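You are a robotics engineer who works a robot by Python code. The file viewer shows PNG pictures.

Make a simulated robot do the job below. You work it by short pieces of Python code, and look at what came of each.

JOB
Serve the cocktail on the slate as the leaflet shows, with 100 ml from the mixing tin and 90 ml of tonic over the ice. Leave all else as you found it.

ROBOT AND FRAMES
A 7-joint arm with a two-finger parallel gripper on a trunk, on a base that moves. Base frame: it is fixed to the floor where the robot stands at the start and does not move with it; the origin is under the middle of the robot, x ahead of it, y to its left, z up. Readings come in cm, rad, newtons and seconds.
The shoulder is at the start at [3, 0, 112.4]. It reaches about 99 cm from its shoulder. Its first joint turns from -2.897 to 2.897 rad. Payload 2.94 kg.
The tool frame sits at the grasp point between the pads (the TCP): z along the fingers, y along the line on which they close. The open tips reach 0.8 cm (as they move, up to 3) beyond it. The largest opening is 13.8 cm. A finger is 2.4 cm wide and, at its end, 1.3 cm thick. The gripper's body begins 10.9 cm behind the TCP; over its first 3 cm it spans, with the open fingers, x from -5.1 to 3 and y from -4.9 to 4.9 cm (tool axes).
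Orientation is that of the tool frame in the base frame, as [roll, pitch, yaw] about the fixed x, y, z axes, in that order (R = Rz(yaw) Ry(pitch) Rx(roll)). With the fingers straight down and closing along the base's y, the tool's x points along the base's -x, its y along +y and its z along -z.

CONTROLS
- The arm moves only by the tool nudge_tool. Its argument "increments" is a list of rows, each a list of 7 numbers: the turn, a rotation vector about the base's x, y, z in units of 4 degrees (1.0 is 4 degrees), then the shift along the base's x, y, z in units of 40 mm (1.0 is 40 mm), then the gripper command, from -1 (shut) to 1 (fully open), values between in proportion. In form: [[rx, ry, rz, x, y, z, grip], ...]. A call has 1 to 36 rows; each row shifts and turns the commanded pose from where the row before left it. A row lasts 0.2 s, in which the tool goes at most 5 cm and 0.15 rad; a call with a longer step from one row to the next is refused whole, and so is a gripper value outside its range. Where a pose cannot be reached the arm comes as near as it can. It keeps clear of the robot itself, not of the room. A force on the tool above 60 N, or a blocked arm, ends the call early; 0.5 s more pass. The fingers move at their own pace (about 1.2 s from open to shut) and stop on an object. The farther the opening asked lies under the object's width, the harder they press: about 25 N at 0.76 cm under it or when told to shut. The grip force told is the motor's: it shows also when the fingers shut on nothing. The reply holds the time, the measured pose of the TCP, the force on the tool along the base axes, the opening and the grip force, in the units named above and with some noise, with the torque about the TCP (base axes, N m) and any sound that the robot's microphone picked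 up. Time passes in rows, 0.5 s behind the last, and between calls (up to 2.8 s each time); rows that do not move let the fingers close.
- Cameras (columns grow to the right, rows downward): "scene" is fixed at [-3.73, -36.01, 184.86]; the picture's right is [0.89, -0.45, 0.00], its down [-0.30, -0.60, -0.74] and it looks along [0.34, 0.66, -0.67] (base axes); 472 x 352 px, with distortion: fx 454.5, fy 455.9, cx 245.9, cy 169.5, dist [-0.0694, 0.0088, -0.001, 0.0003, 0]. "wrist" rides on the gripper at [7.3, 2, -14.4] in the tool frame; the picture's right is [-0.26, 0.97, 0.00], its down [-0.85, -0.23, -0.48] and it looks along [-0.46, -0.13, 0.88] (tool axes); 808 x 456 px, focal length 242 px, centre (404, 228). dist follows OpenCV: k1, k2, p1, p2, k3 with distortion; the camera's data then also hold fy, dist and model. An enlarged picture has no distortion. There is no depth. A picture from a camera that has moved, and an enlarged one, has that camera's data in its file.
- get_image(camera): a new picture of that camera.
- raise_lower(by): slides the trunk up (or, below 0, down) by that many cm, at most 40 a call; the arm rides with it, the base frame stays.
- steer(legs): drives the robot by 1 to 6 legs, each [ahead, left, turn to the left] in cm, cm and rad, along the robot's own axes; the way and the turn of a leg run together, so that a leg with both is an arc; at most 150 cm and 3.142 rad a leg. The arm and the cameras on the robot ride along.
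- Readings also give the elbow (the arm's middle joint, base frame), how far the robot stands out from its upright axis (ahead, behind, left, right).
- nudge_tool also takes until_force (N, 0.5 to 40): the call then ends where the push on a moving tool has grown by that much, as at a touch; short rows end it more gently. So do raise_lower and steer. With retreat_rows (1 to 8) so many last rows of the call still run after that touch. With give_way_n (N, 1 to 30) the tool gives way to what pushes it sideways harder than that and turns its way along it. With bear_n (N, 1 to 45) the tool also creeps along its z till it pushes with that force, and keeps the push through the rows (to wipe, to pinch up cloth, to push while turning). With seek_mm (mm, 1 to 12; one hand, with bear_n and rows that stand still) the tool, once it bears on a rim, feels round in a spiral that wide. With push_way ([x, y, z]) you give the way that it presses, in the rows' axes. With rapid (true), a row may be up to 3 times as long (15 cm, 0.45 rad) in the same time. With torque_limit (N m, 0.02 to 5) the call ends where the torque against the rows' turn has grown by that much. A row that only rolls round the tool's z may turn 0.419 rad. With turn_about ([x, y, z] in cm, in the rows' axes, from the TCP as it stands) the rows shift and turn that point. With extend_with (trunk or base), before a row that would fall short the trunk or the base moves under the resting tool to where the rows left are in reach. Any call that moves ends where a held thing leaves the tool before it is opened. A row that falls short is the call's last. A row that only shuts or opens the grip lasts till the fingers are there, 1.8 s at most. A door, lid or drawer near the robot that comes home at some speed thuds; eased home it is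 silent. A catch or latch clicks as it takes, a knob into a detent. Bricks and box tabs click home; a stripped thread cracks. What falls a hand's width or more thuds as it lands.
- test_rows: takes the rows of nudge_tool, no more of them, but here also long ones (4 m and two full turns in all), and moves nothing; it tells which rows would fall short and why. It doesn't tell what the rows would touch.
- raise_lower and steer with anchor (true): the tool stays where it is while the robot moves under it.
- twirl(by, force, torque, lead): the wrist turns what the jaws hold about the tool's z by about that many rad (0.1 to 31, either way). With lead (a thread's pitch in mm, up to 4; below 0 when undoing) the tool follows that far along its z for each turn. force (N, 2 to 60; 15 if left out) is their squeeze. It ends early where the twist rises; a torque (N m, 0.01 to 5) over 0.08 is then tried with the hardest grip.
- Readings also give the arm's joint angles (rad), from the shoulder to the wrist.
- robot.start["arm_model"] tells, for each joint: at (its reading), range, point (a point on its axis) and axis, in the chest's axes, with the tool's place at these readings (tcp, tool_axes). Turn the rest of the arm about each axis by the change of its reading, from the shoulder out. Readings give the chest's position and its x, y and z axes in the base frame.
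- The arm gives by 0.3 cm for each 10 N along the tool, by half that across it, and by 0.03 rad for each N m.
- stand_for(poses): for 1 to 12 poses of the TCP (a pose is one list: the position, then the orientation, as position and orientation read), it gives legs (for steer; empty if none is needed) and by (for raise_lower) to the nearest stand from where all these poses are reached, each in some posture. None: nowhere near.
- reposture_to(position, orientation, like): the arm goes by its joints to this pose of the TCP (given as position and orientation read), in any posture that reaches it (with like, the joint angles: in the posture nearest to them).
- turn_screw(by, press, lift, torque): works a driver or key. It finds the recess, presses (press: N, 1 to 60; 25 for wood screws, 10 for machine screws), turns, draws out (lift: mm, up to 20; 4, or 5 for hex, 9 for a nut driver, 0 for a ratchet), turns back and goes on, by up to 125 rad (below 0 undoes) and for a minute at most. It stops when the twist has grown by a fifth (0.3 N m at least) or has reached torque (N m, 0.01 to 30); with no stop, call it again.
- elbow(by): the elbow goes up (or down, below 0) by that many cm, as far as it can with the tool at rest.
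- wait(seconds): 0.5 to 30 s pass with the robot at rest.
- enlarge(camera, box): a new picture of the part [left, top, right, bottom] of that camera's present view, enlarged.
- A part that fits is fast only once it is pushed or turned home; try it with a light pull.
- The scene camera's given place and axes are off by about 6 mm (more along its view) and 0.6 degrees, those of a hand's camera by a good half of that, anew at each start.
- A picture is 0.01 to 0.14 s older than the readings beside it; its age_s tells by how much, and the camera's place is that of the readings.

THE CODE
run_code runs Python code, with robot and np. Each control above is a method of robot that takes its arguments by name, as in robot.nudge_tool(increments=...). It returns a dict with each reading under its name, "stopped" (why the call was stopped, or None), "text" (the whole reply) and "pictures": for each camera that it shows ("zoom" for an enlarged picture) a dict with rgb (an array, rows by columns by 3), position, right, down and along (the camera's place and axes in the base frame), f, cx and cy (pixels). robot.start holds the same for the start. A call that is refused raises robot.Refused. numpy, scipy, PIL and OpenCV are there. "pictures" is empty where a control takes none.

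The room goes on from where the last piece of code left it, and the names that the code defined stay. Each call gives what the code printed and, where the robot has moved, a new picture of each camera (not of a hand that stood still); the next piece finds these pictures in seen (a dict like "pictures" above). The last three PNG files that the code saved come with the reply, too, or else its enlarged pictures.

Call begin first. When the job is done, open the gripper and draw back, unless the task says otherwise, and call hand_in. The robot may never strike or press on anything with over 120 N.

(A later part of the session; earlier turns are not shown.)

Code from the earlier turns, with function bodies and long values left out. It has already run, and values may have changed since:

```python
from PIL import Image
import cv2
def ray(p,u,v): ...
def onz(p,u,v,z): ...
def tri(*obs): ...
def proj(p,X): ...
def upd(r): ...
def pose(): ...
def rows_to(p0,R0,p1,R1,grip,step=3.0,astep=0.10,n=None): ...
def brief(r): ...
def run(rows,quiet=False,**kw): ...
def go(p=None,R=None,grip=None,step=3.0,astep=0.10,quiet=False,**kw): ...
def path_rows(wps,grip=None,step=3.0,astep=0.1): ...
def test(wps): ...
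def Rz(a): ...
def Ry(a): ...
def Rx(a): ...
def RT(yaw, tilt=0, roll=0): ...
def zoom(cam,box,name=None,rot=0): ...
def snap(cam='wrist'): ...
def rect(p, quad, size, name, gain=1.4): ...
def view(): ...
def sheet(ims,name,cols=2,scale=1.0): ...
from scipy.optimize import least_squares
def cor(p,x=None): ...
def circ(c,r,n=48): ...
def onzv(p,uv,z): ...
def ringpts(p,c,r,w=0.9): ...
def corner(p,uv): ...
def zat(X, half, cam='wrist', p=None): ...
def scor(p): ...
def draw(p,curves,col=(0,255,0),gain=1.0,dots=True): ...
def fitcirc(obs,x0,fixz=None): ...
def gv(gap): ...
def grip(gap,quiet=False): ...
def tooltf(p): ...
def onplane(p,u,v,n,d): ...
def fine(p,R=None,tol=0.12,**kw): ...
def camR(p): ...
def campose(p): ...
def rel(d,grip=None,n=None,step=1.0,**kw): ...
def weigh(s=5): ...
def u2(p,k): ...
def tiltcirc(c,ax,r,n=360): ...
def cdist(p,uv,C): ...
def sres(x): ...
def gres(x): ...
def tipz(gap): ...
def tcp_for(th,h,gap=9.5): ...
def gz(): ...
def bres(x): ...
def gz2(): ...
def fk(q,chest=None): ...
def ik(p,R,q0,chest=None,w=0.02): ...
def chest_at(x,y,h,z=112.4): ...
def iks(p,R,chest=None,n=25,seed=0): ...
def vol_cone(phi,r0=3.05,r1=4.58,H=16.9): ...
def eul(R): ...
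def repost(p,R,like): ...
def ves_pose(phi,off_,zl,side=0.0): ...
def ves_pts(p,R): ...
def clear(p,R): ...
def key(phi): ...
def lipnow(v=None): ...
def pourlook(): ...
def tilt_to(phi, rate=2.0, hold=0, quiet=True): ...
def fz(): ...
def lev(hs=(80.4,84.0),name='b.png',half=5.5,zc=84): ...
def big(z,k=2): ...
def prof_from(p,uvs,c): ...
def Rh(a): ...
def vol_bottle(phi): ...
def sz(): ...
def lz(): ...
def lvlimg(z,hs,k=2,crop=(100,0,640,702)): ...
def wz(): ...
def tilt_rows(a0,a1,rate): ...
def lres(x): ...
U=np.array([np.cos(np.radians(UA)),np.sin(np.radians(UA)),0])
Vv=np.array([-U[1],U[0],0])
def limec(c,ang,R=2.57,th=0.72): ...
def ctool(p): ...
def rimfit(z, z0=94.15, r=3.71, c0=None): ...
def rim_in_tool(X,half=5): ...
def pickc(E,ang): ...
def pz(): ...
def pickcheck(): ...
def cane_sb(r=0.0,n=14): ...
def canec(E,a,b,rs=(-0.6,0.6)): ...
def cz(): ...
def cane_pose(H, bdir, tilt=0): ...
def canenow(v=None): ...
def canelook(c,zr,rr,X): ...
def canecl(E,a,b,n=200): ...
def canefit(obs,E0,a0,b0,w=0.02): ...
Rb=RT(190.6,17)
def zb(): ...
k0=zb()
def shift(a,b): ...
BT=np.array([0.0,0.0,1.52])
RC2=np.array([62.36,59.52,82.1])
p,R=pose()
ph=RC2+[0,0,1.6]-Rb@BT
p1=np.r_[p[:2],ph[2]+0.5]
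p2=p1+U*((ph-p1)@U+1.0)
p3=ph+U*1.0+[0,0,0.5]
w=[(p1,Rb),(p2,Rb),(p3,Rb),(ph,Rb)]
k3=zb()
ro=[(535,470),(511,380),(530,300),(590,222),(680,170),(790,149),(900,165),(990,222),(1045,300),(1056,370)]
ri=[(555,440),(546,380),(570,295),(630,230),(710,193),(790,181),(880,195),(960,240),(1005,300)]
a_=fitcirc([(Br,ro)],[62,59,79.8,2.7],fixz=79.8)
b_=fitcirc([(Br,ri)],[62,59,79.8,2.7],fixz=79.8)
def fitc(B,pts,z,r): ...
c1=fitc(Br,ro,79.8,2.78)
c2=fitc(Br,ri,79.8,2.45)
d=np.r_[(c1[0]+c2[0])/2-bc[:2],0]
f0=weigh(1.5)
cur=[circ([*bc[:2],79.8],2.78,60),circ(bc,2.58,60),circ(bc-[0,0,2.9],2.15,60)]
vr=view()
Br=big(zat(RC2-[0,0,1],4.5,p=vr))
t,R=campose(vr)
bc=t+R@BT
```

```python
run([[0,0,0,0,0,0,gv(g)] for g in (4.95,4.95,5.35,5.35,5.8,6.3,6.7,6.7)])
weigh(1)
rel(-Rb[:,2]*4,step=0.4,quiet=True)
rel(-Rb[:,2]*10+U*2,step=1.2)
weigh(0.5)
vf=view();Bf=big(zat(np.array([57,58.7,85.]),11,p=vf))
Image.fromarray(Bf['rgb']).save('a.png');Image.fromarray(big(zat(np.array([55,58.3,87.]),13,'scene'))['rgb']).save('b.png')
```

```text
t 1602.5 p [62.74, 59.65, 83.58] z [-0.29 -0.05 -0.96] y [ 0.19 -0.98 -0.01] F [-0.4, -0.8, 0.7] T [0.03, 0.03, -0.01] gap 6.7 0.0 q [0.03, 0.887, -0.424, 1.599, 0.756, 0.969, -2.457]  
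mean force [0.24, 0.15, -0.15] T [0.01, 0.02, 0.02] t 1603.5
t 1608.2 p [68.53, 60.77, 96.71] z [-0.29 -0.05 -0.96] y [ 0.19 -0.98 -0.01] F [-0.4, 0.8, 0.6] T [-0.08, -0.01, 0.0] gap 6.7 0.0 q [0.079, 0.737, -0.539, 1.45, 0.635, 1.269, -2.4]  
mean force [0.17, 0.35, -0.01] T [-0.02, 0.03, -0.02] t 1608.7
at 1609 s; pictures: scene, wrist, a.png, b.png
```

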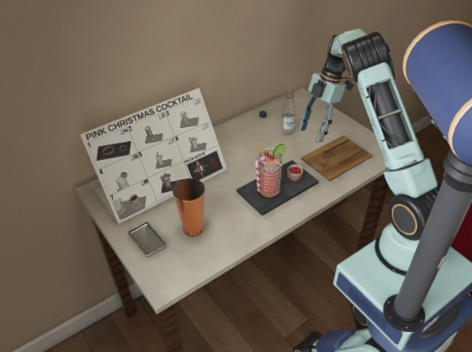

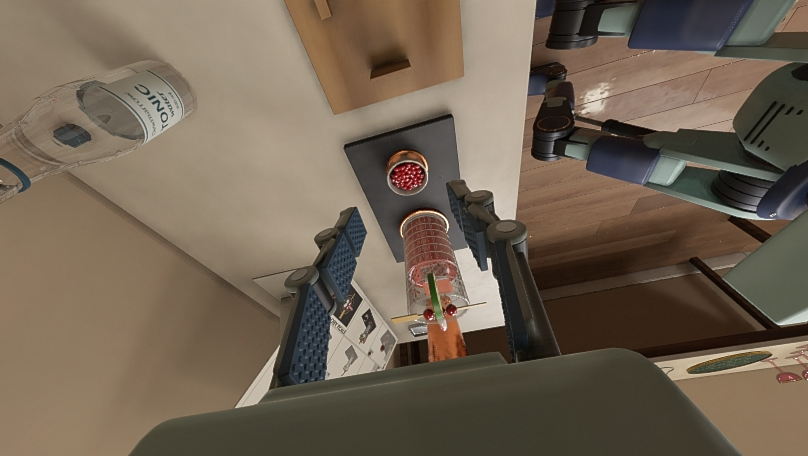

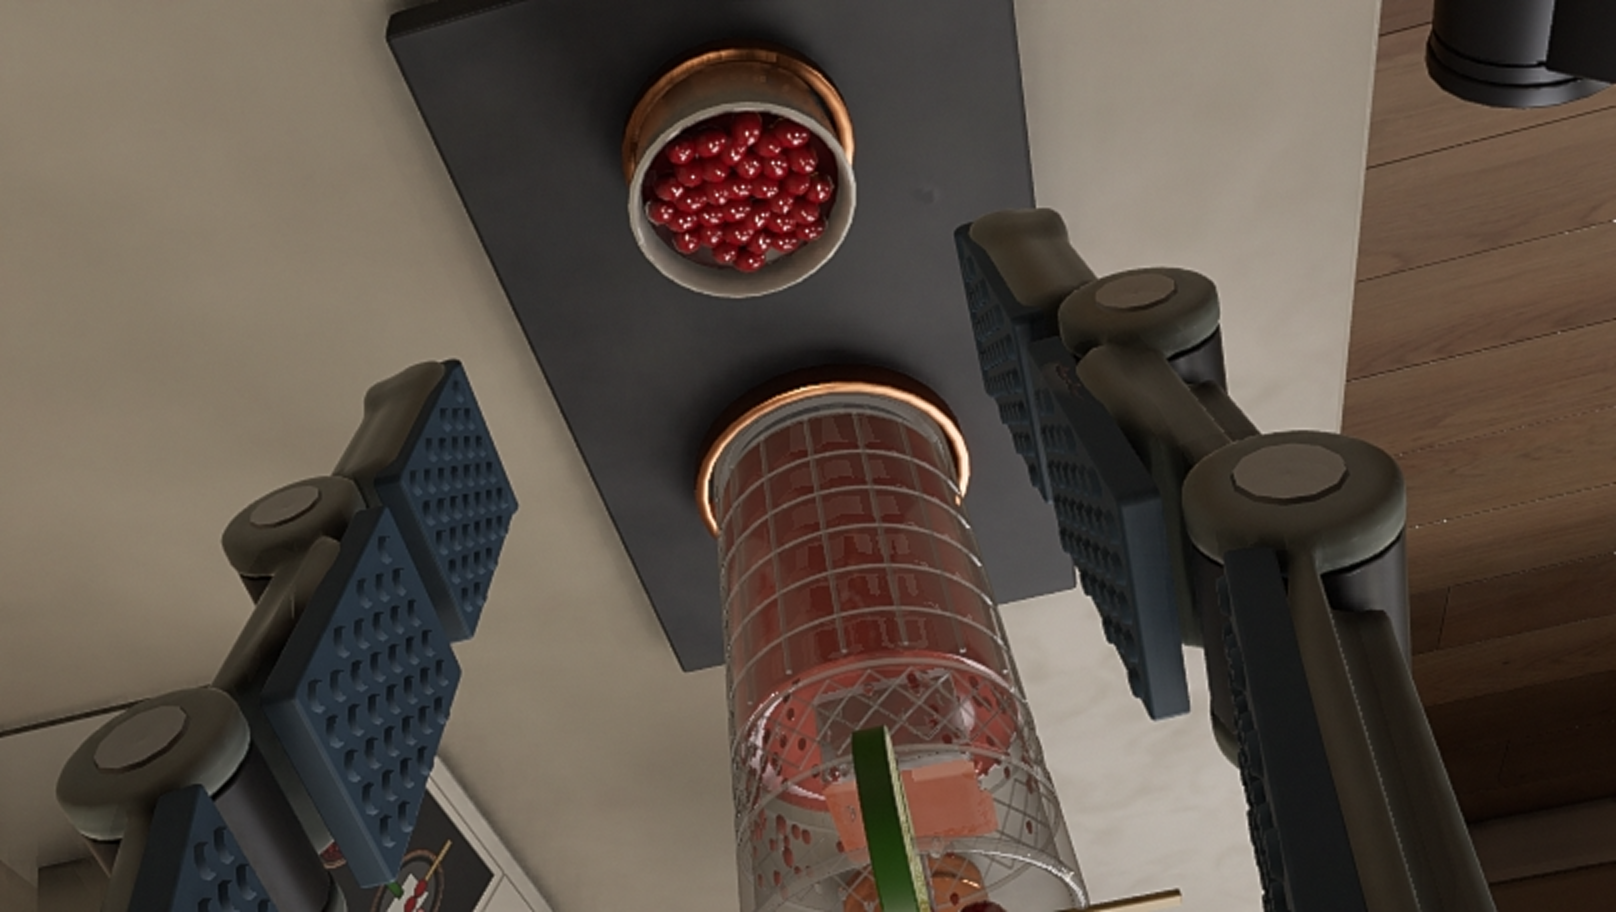

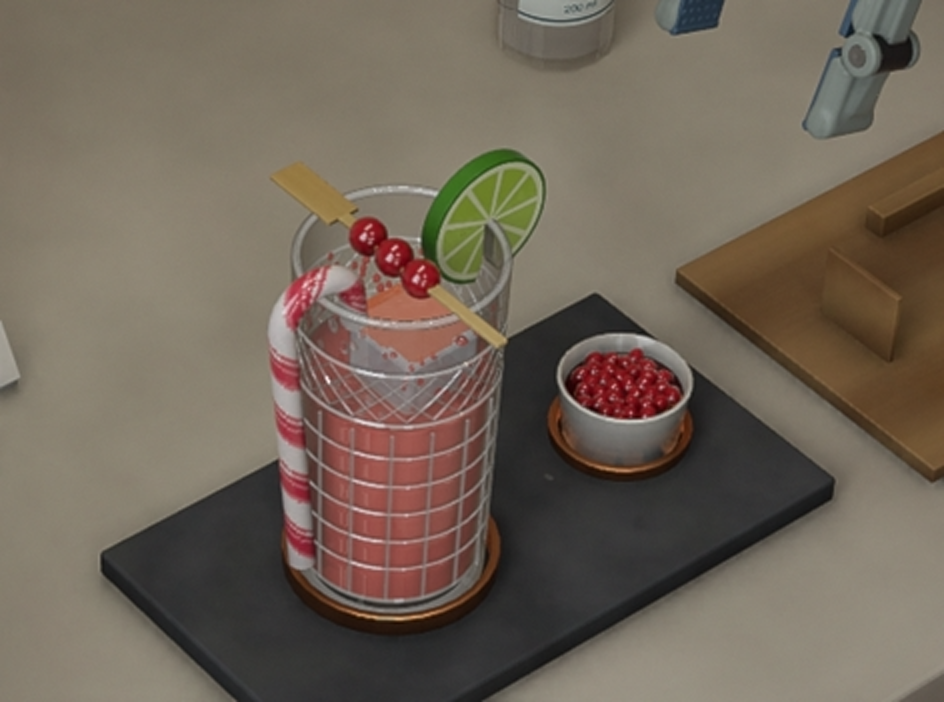

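```python
go(np.array([62,59.5,108.]),RT(190.6,5),grip=1.0,step=1.5,quiet=True)
Rt_=RT(190.6,-12)
cam=np.array([54.0,58.1,125.]);pt=cam-Rt_@np.array([7.3,2,-14.4]);print(pt)
go(pt,Rt_,step=1.5);weigh(0.5)
Image.fromarray(big(zat(np.array([55,58.3,88.]),11))['rgb']).save('a.png')
go(np.array([62,45,116.]),RT(150),step=2,quiet=True)
go(np.array([66,36,114.]),RT(100),step=2);weigh(5)
s0=robot.start['pictures']['scene'];s1=snap('scene')
crop=lambda s:cv2.resize(s['rgb'][70:320,60:410],None,fx=2.3,fy=2.3,interpolation=cv2.INTER_CUBIC)
sheet([crop(s0),crop(s1)],'b.png',2)
sheet([big(zat(np.array([55,58.3,87.]),13,'scene')),big(zat(np.array([22,74,92.]),17,'scene'))],'c.png',2)
```

```text
[ 49.56  59.3  109.4 ]
t 1613.8 p [49.42, 59.32, 109.25] z [ 0.2   0.04 -0.98] y [ 0.18 -0.98  0.  ] F [0.5, 0.2, 0.2] T [0.03, -0.02, 0.0] gap 13.73 0.0 q [-0.635, 0.55, -0.696, 1.403, 0.138, 1.299, -1.618]  
mean force [0.14, -0.34, -0.01] T [0.0, 0.02, 0.04] t 1614.3
t 1619.2 p [66.06, 36.02, 114.04] z [ 0.  0. -1.] y [-0.99 -0.17 -0.  ] F [-0.3, 0.0, -0.4] T [-0.03, -0.01, 0.01] gap 13.73 0.0 q [-0.548, -0.344, -0.684, 2.11, -0.225, 1.306, -0.061]  
mean force [0.1, 0.0, 0.04] T [-0.01, 0.02, -0.02] t 1624.2
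at 1624 s; pictures: scene, wrist, a.png, b.png, c.png
```

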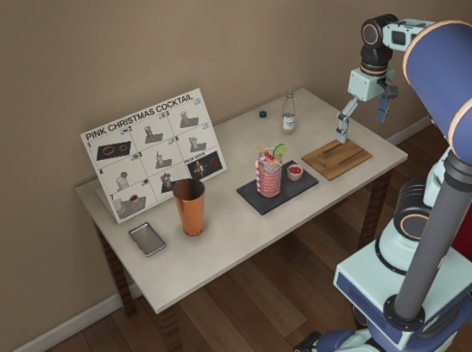

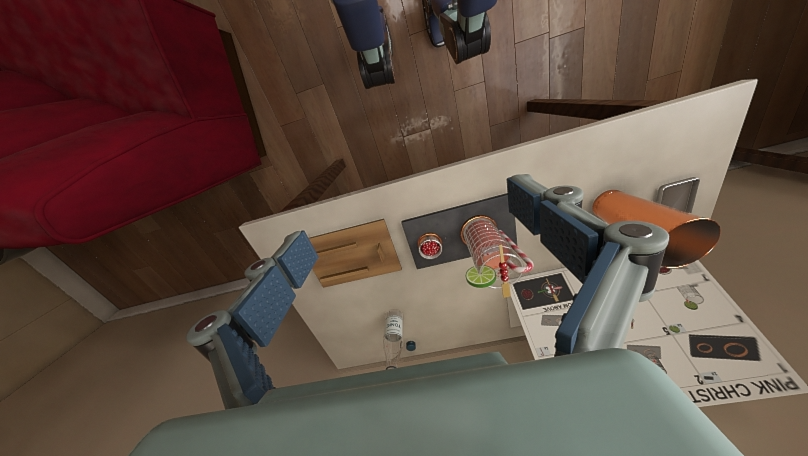

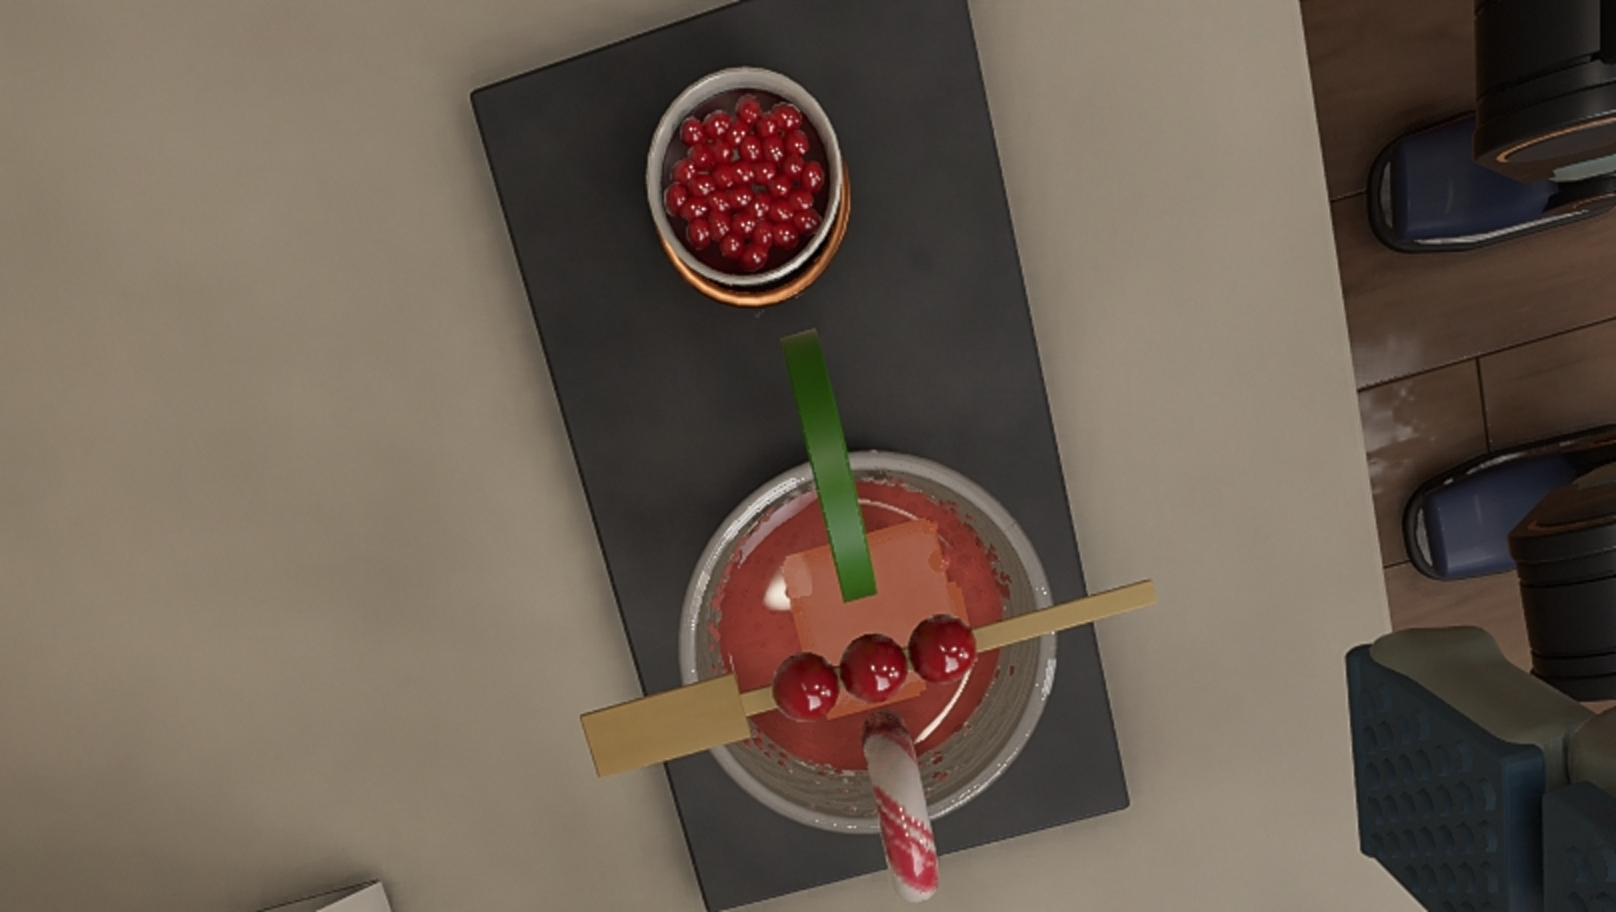

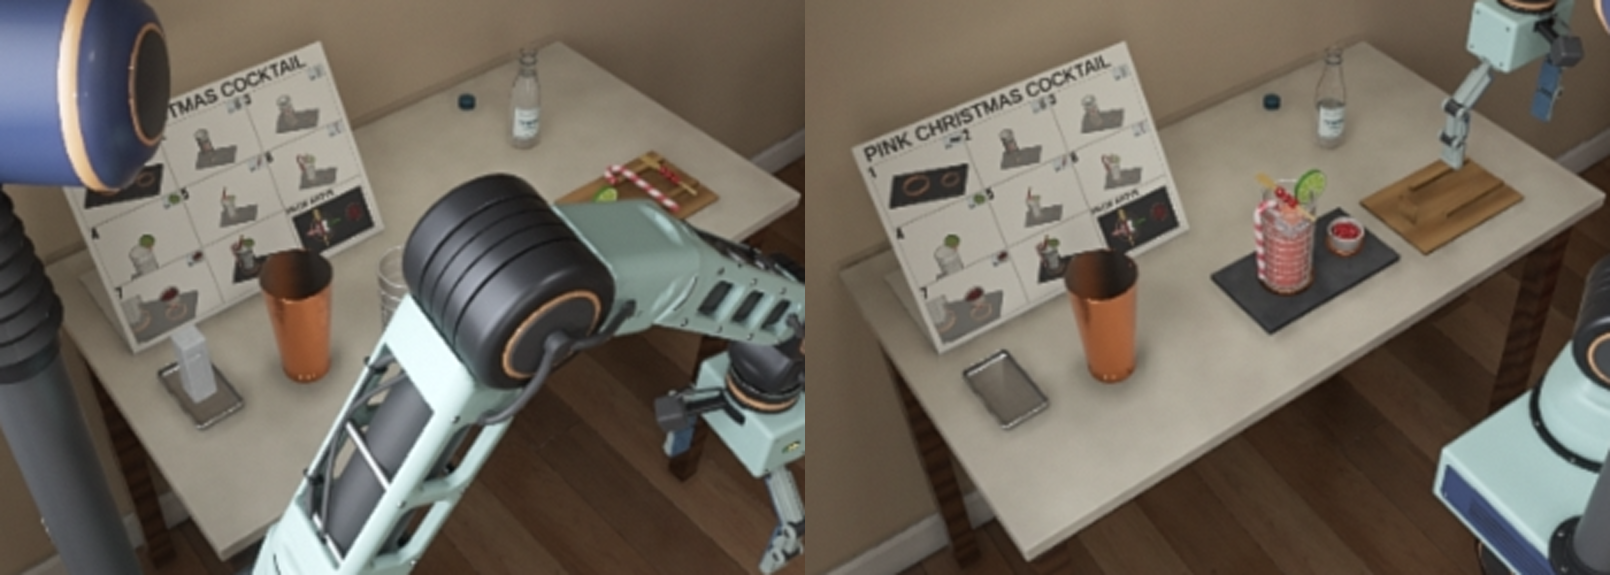

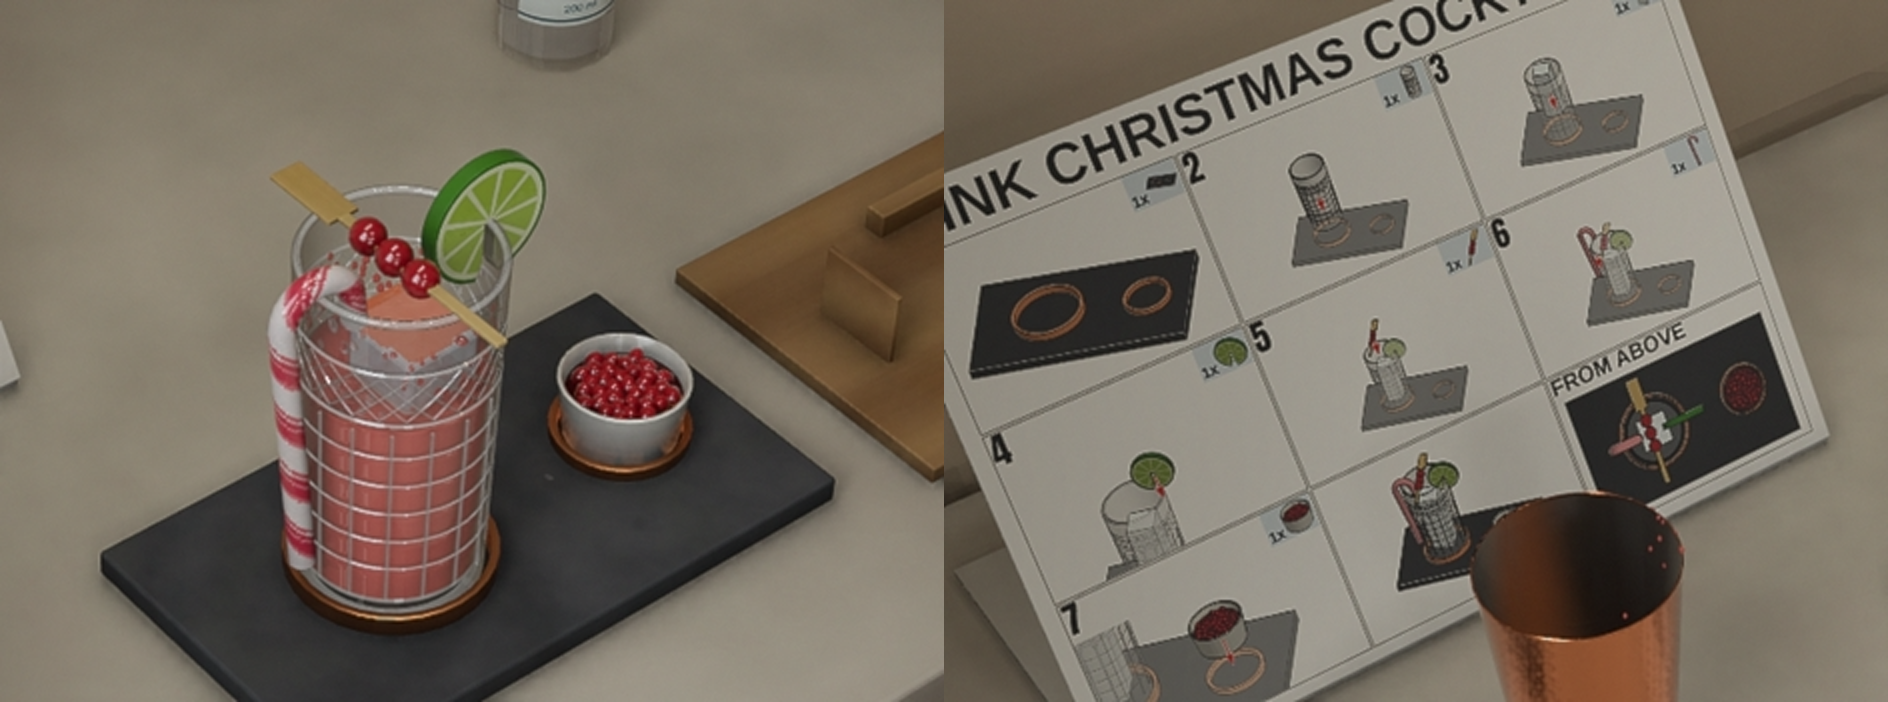

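Request:
hand_in()

```text
Handed in.
```

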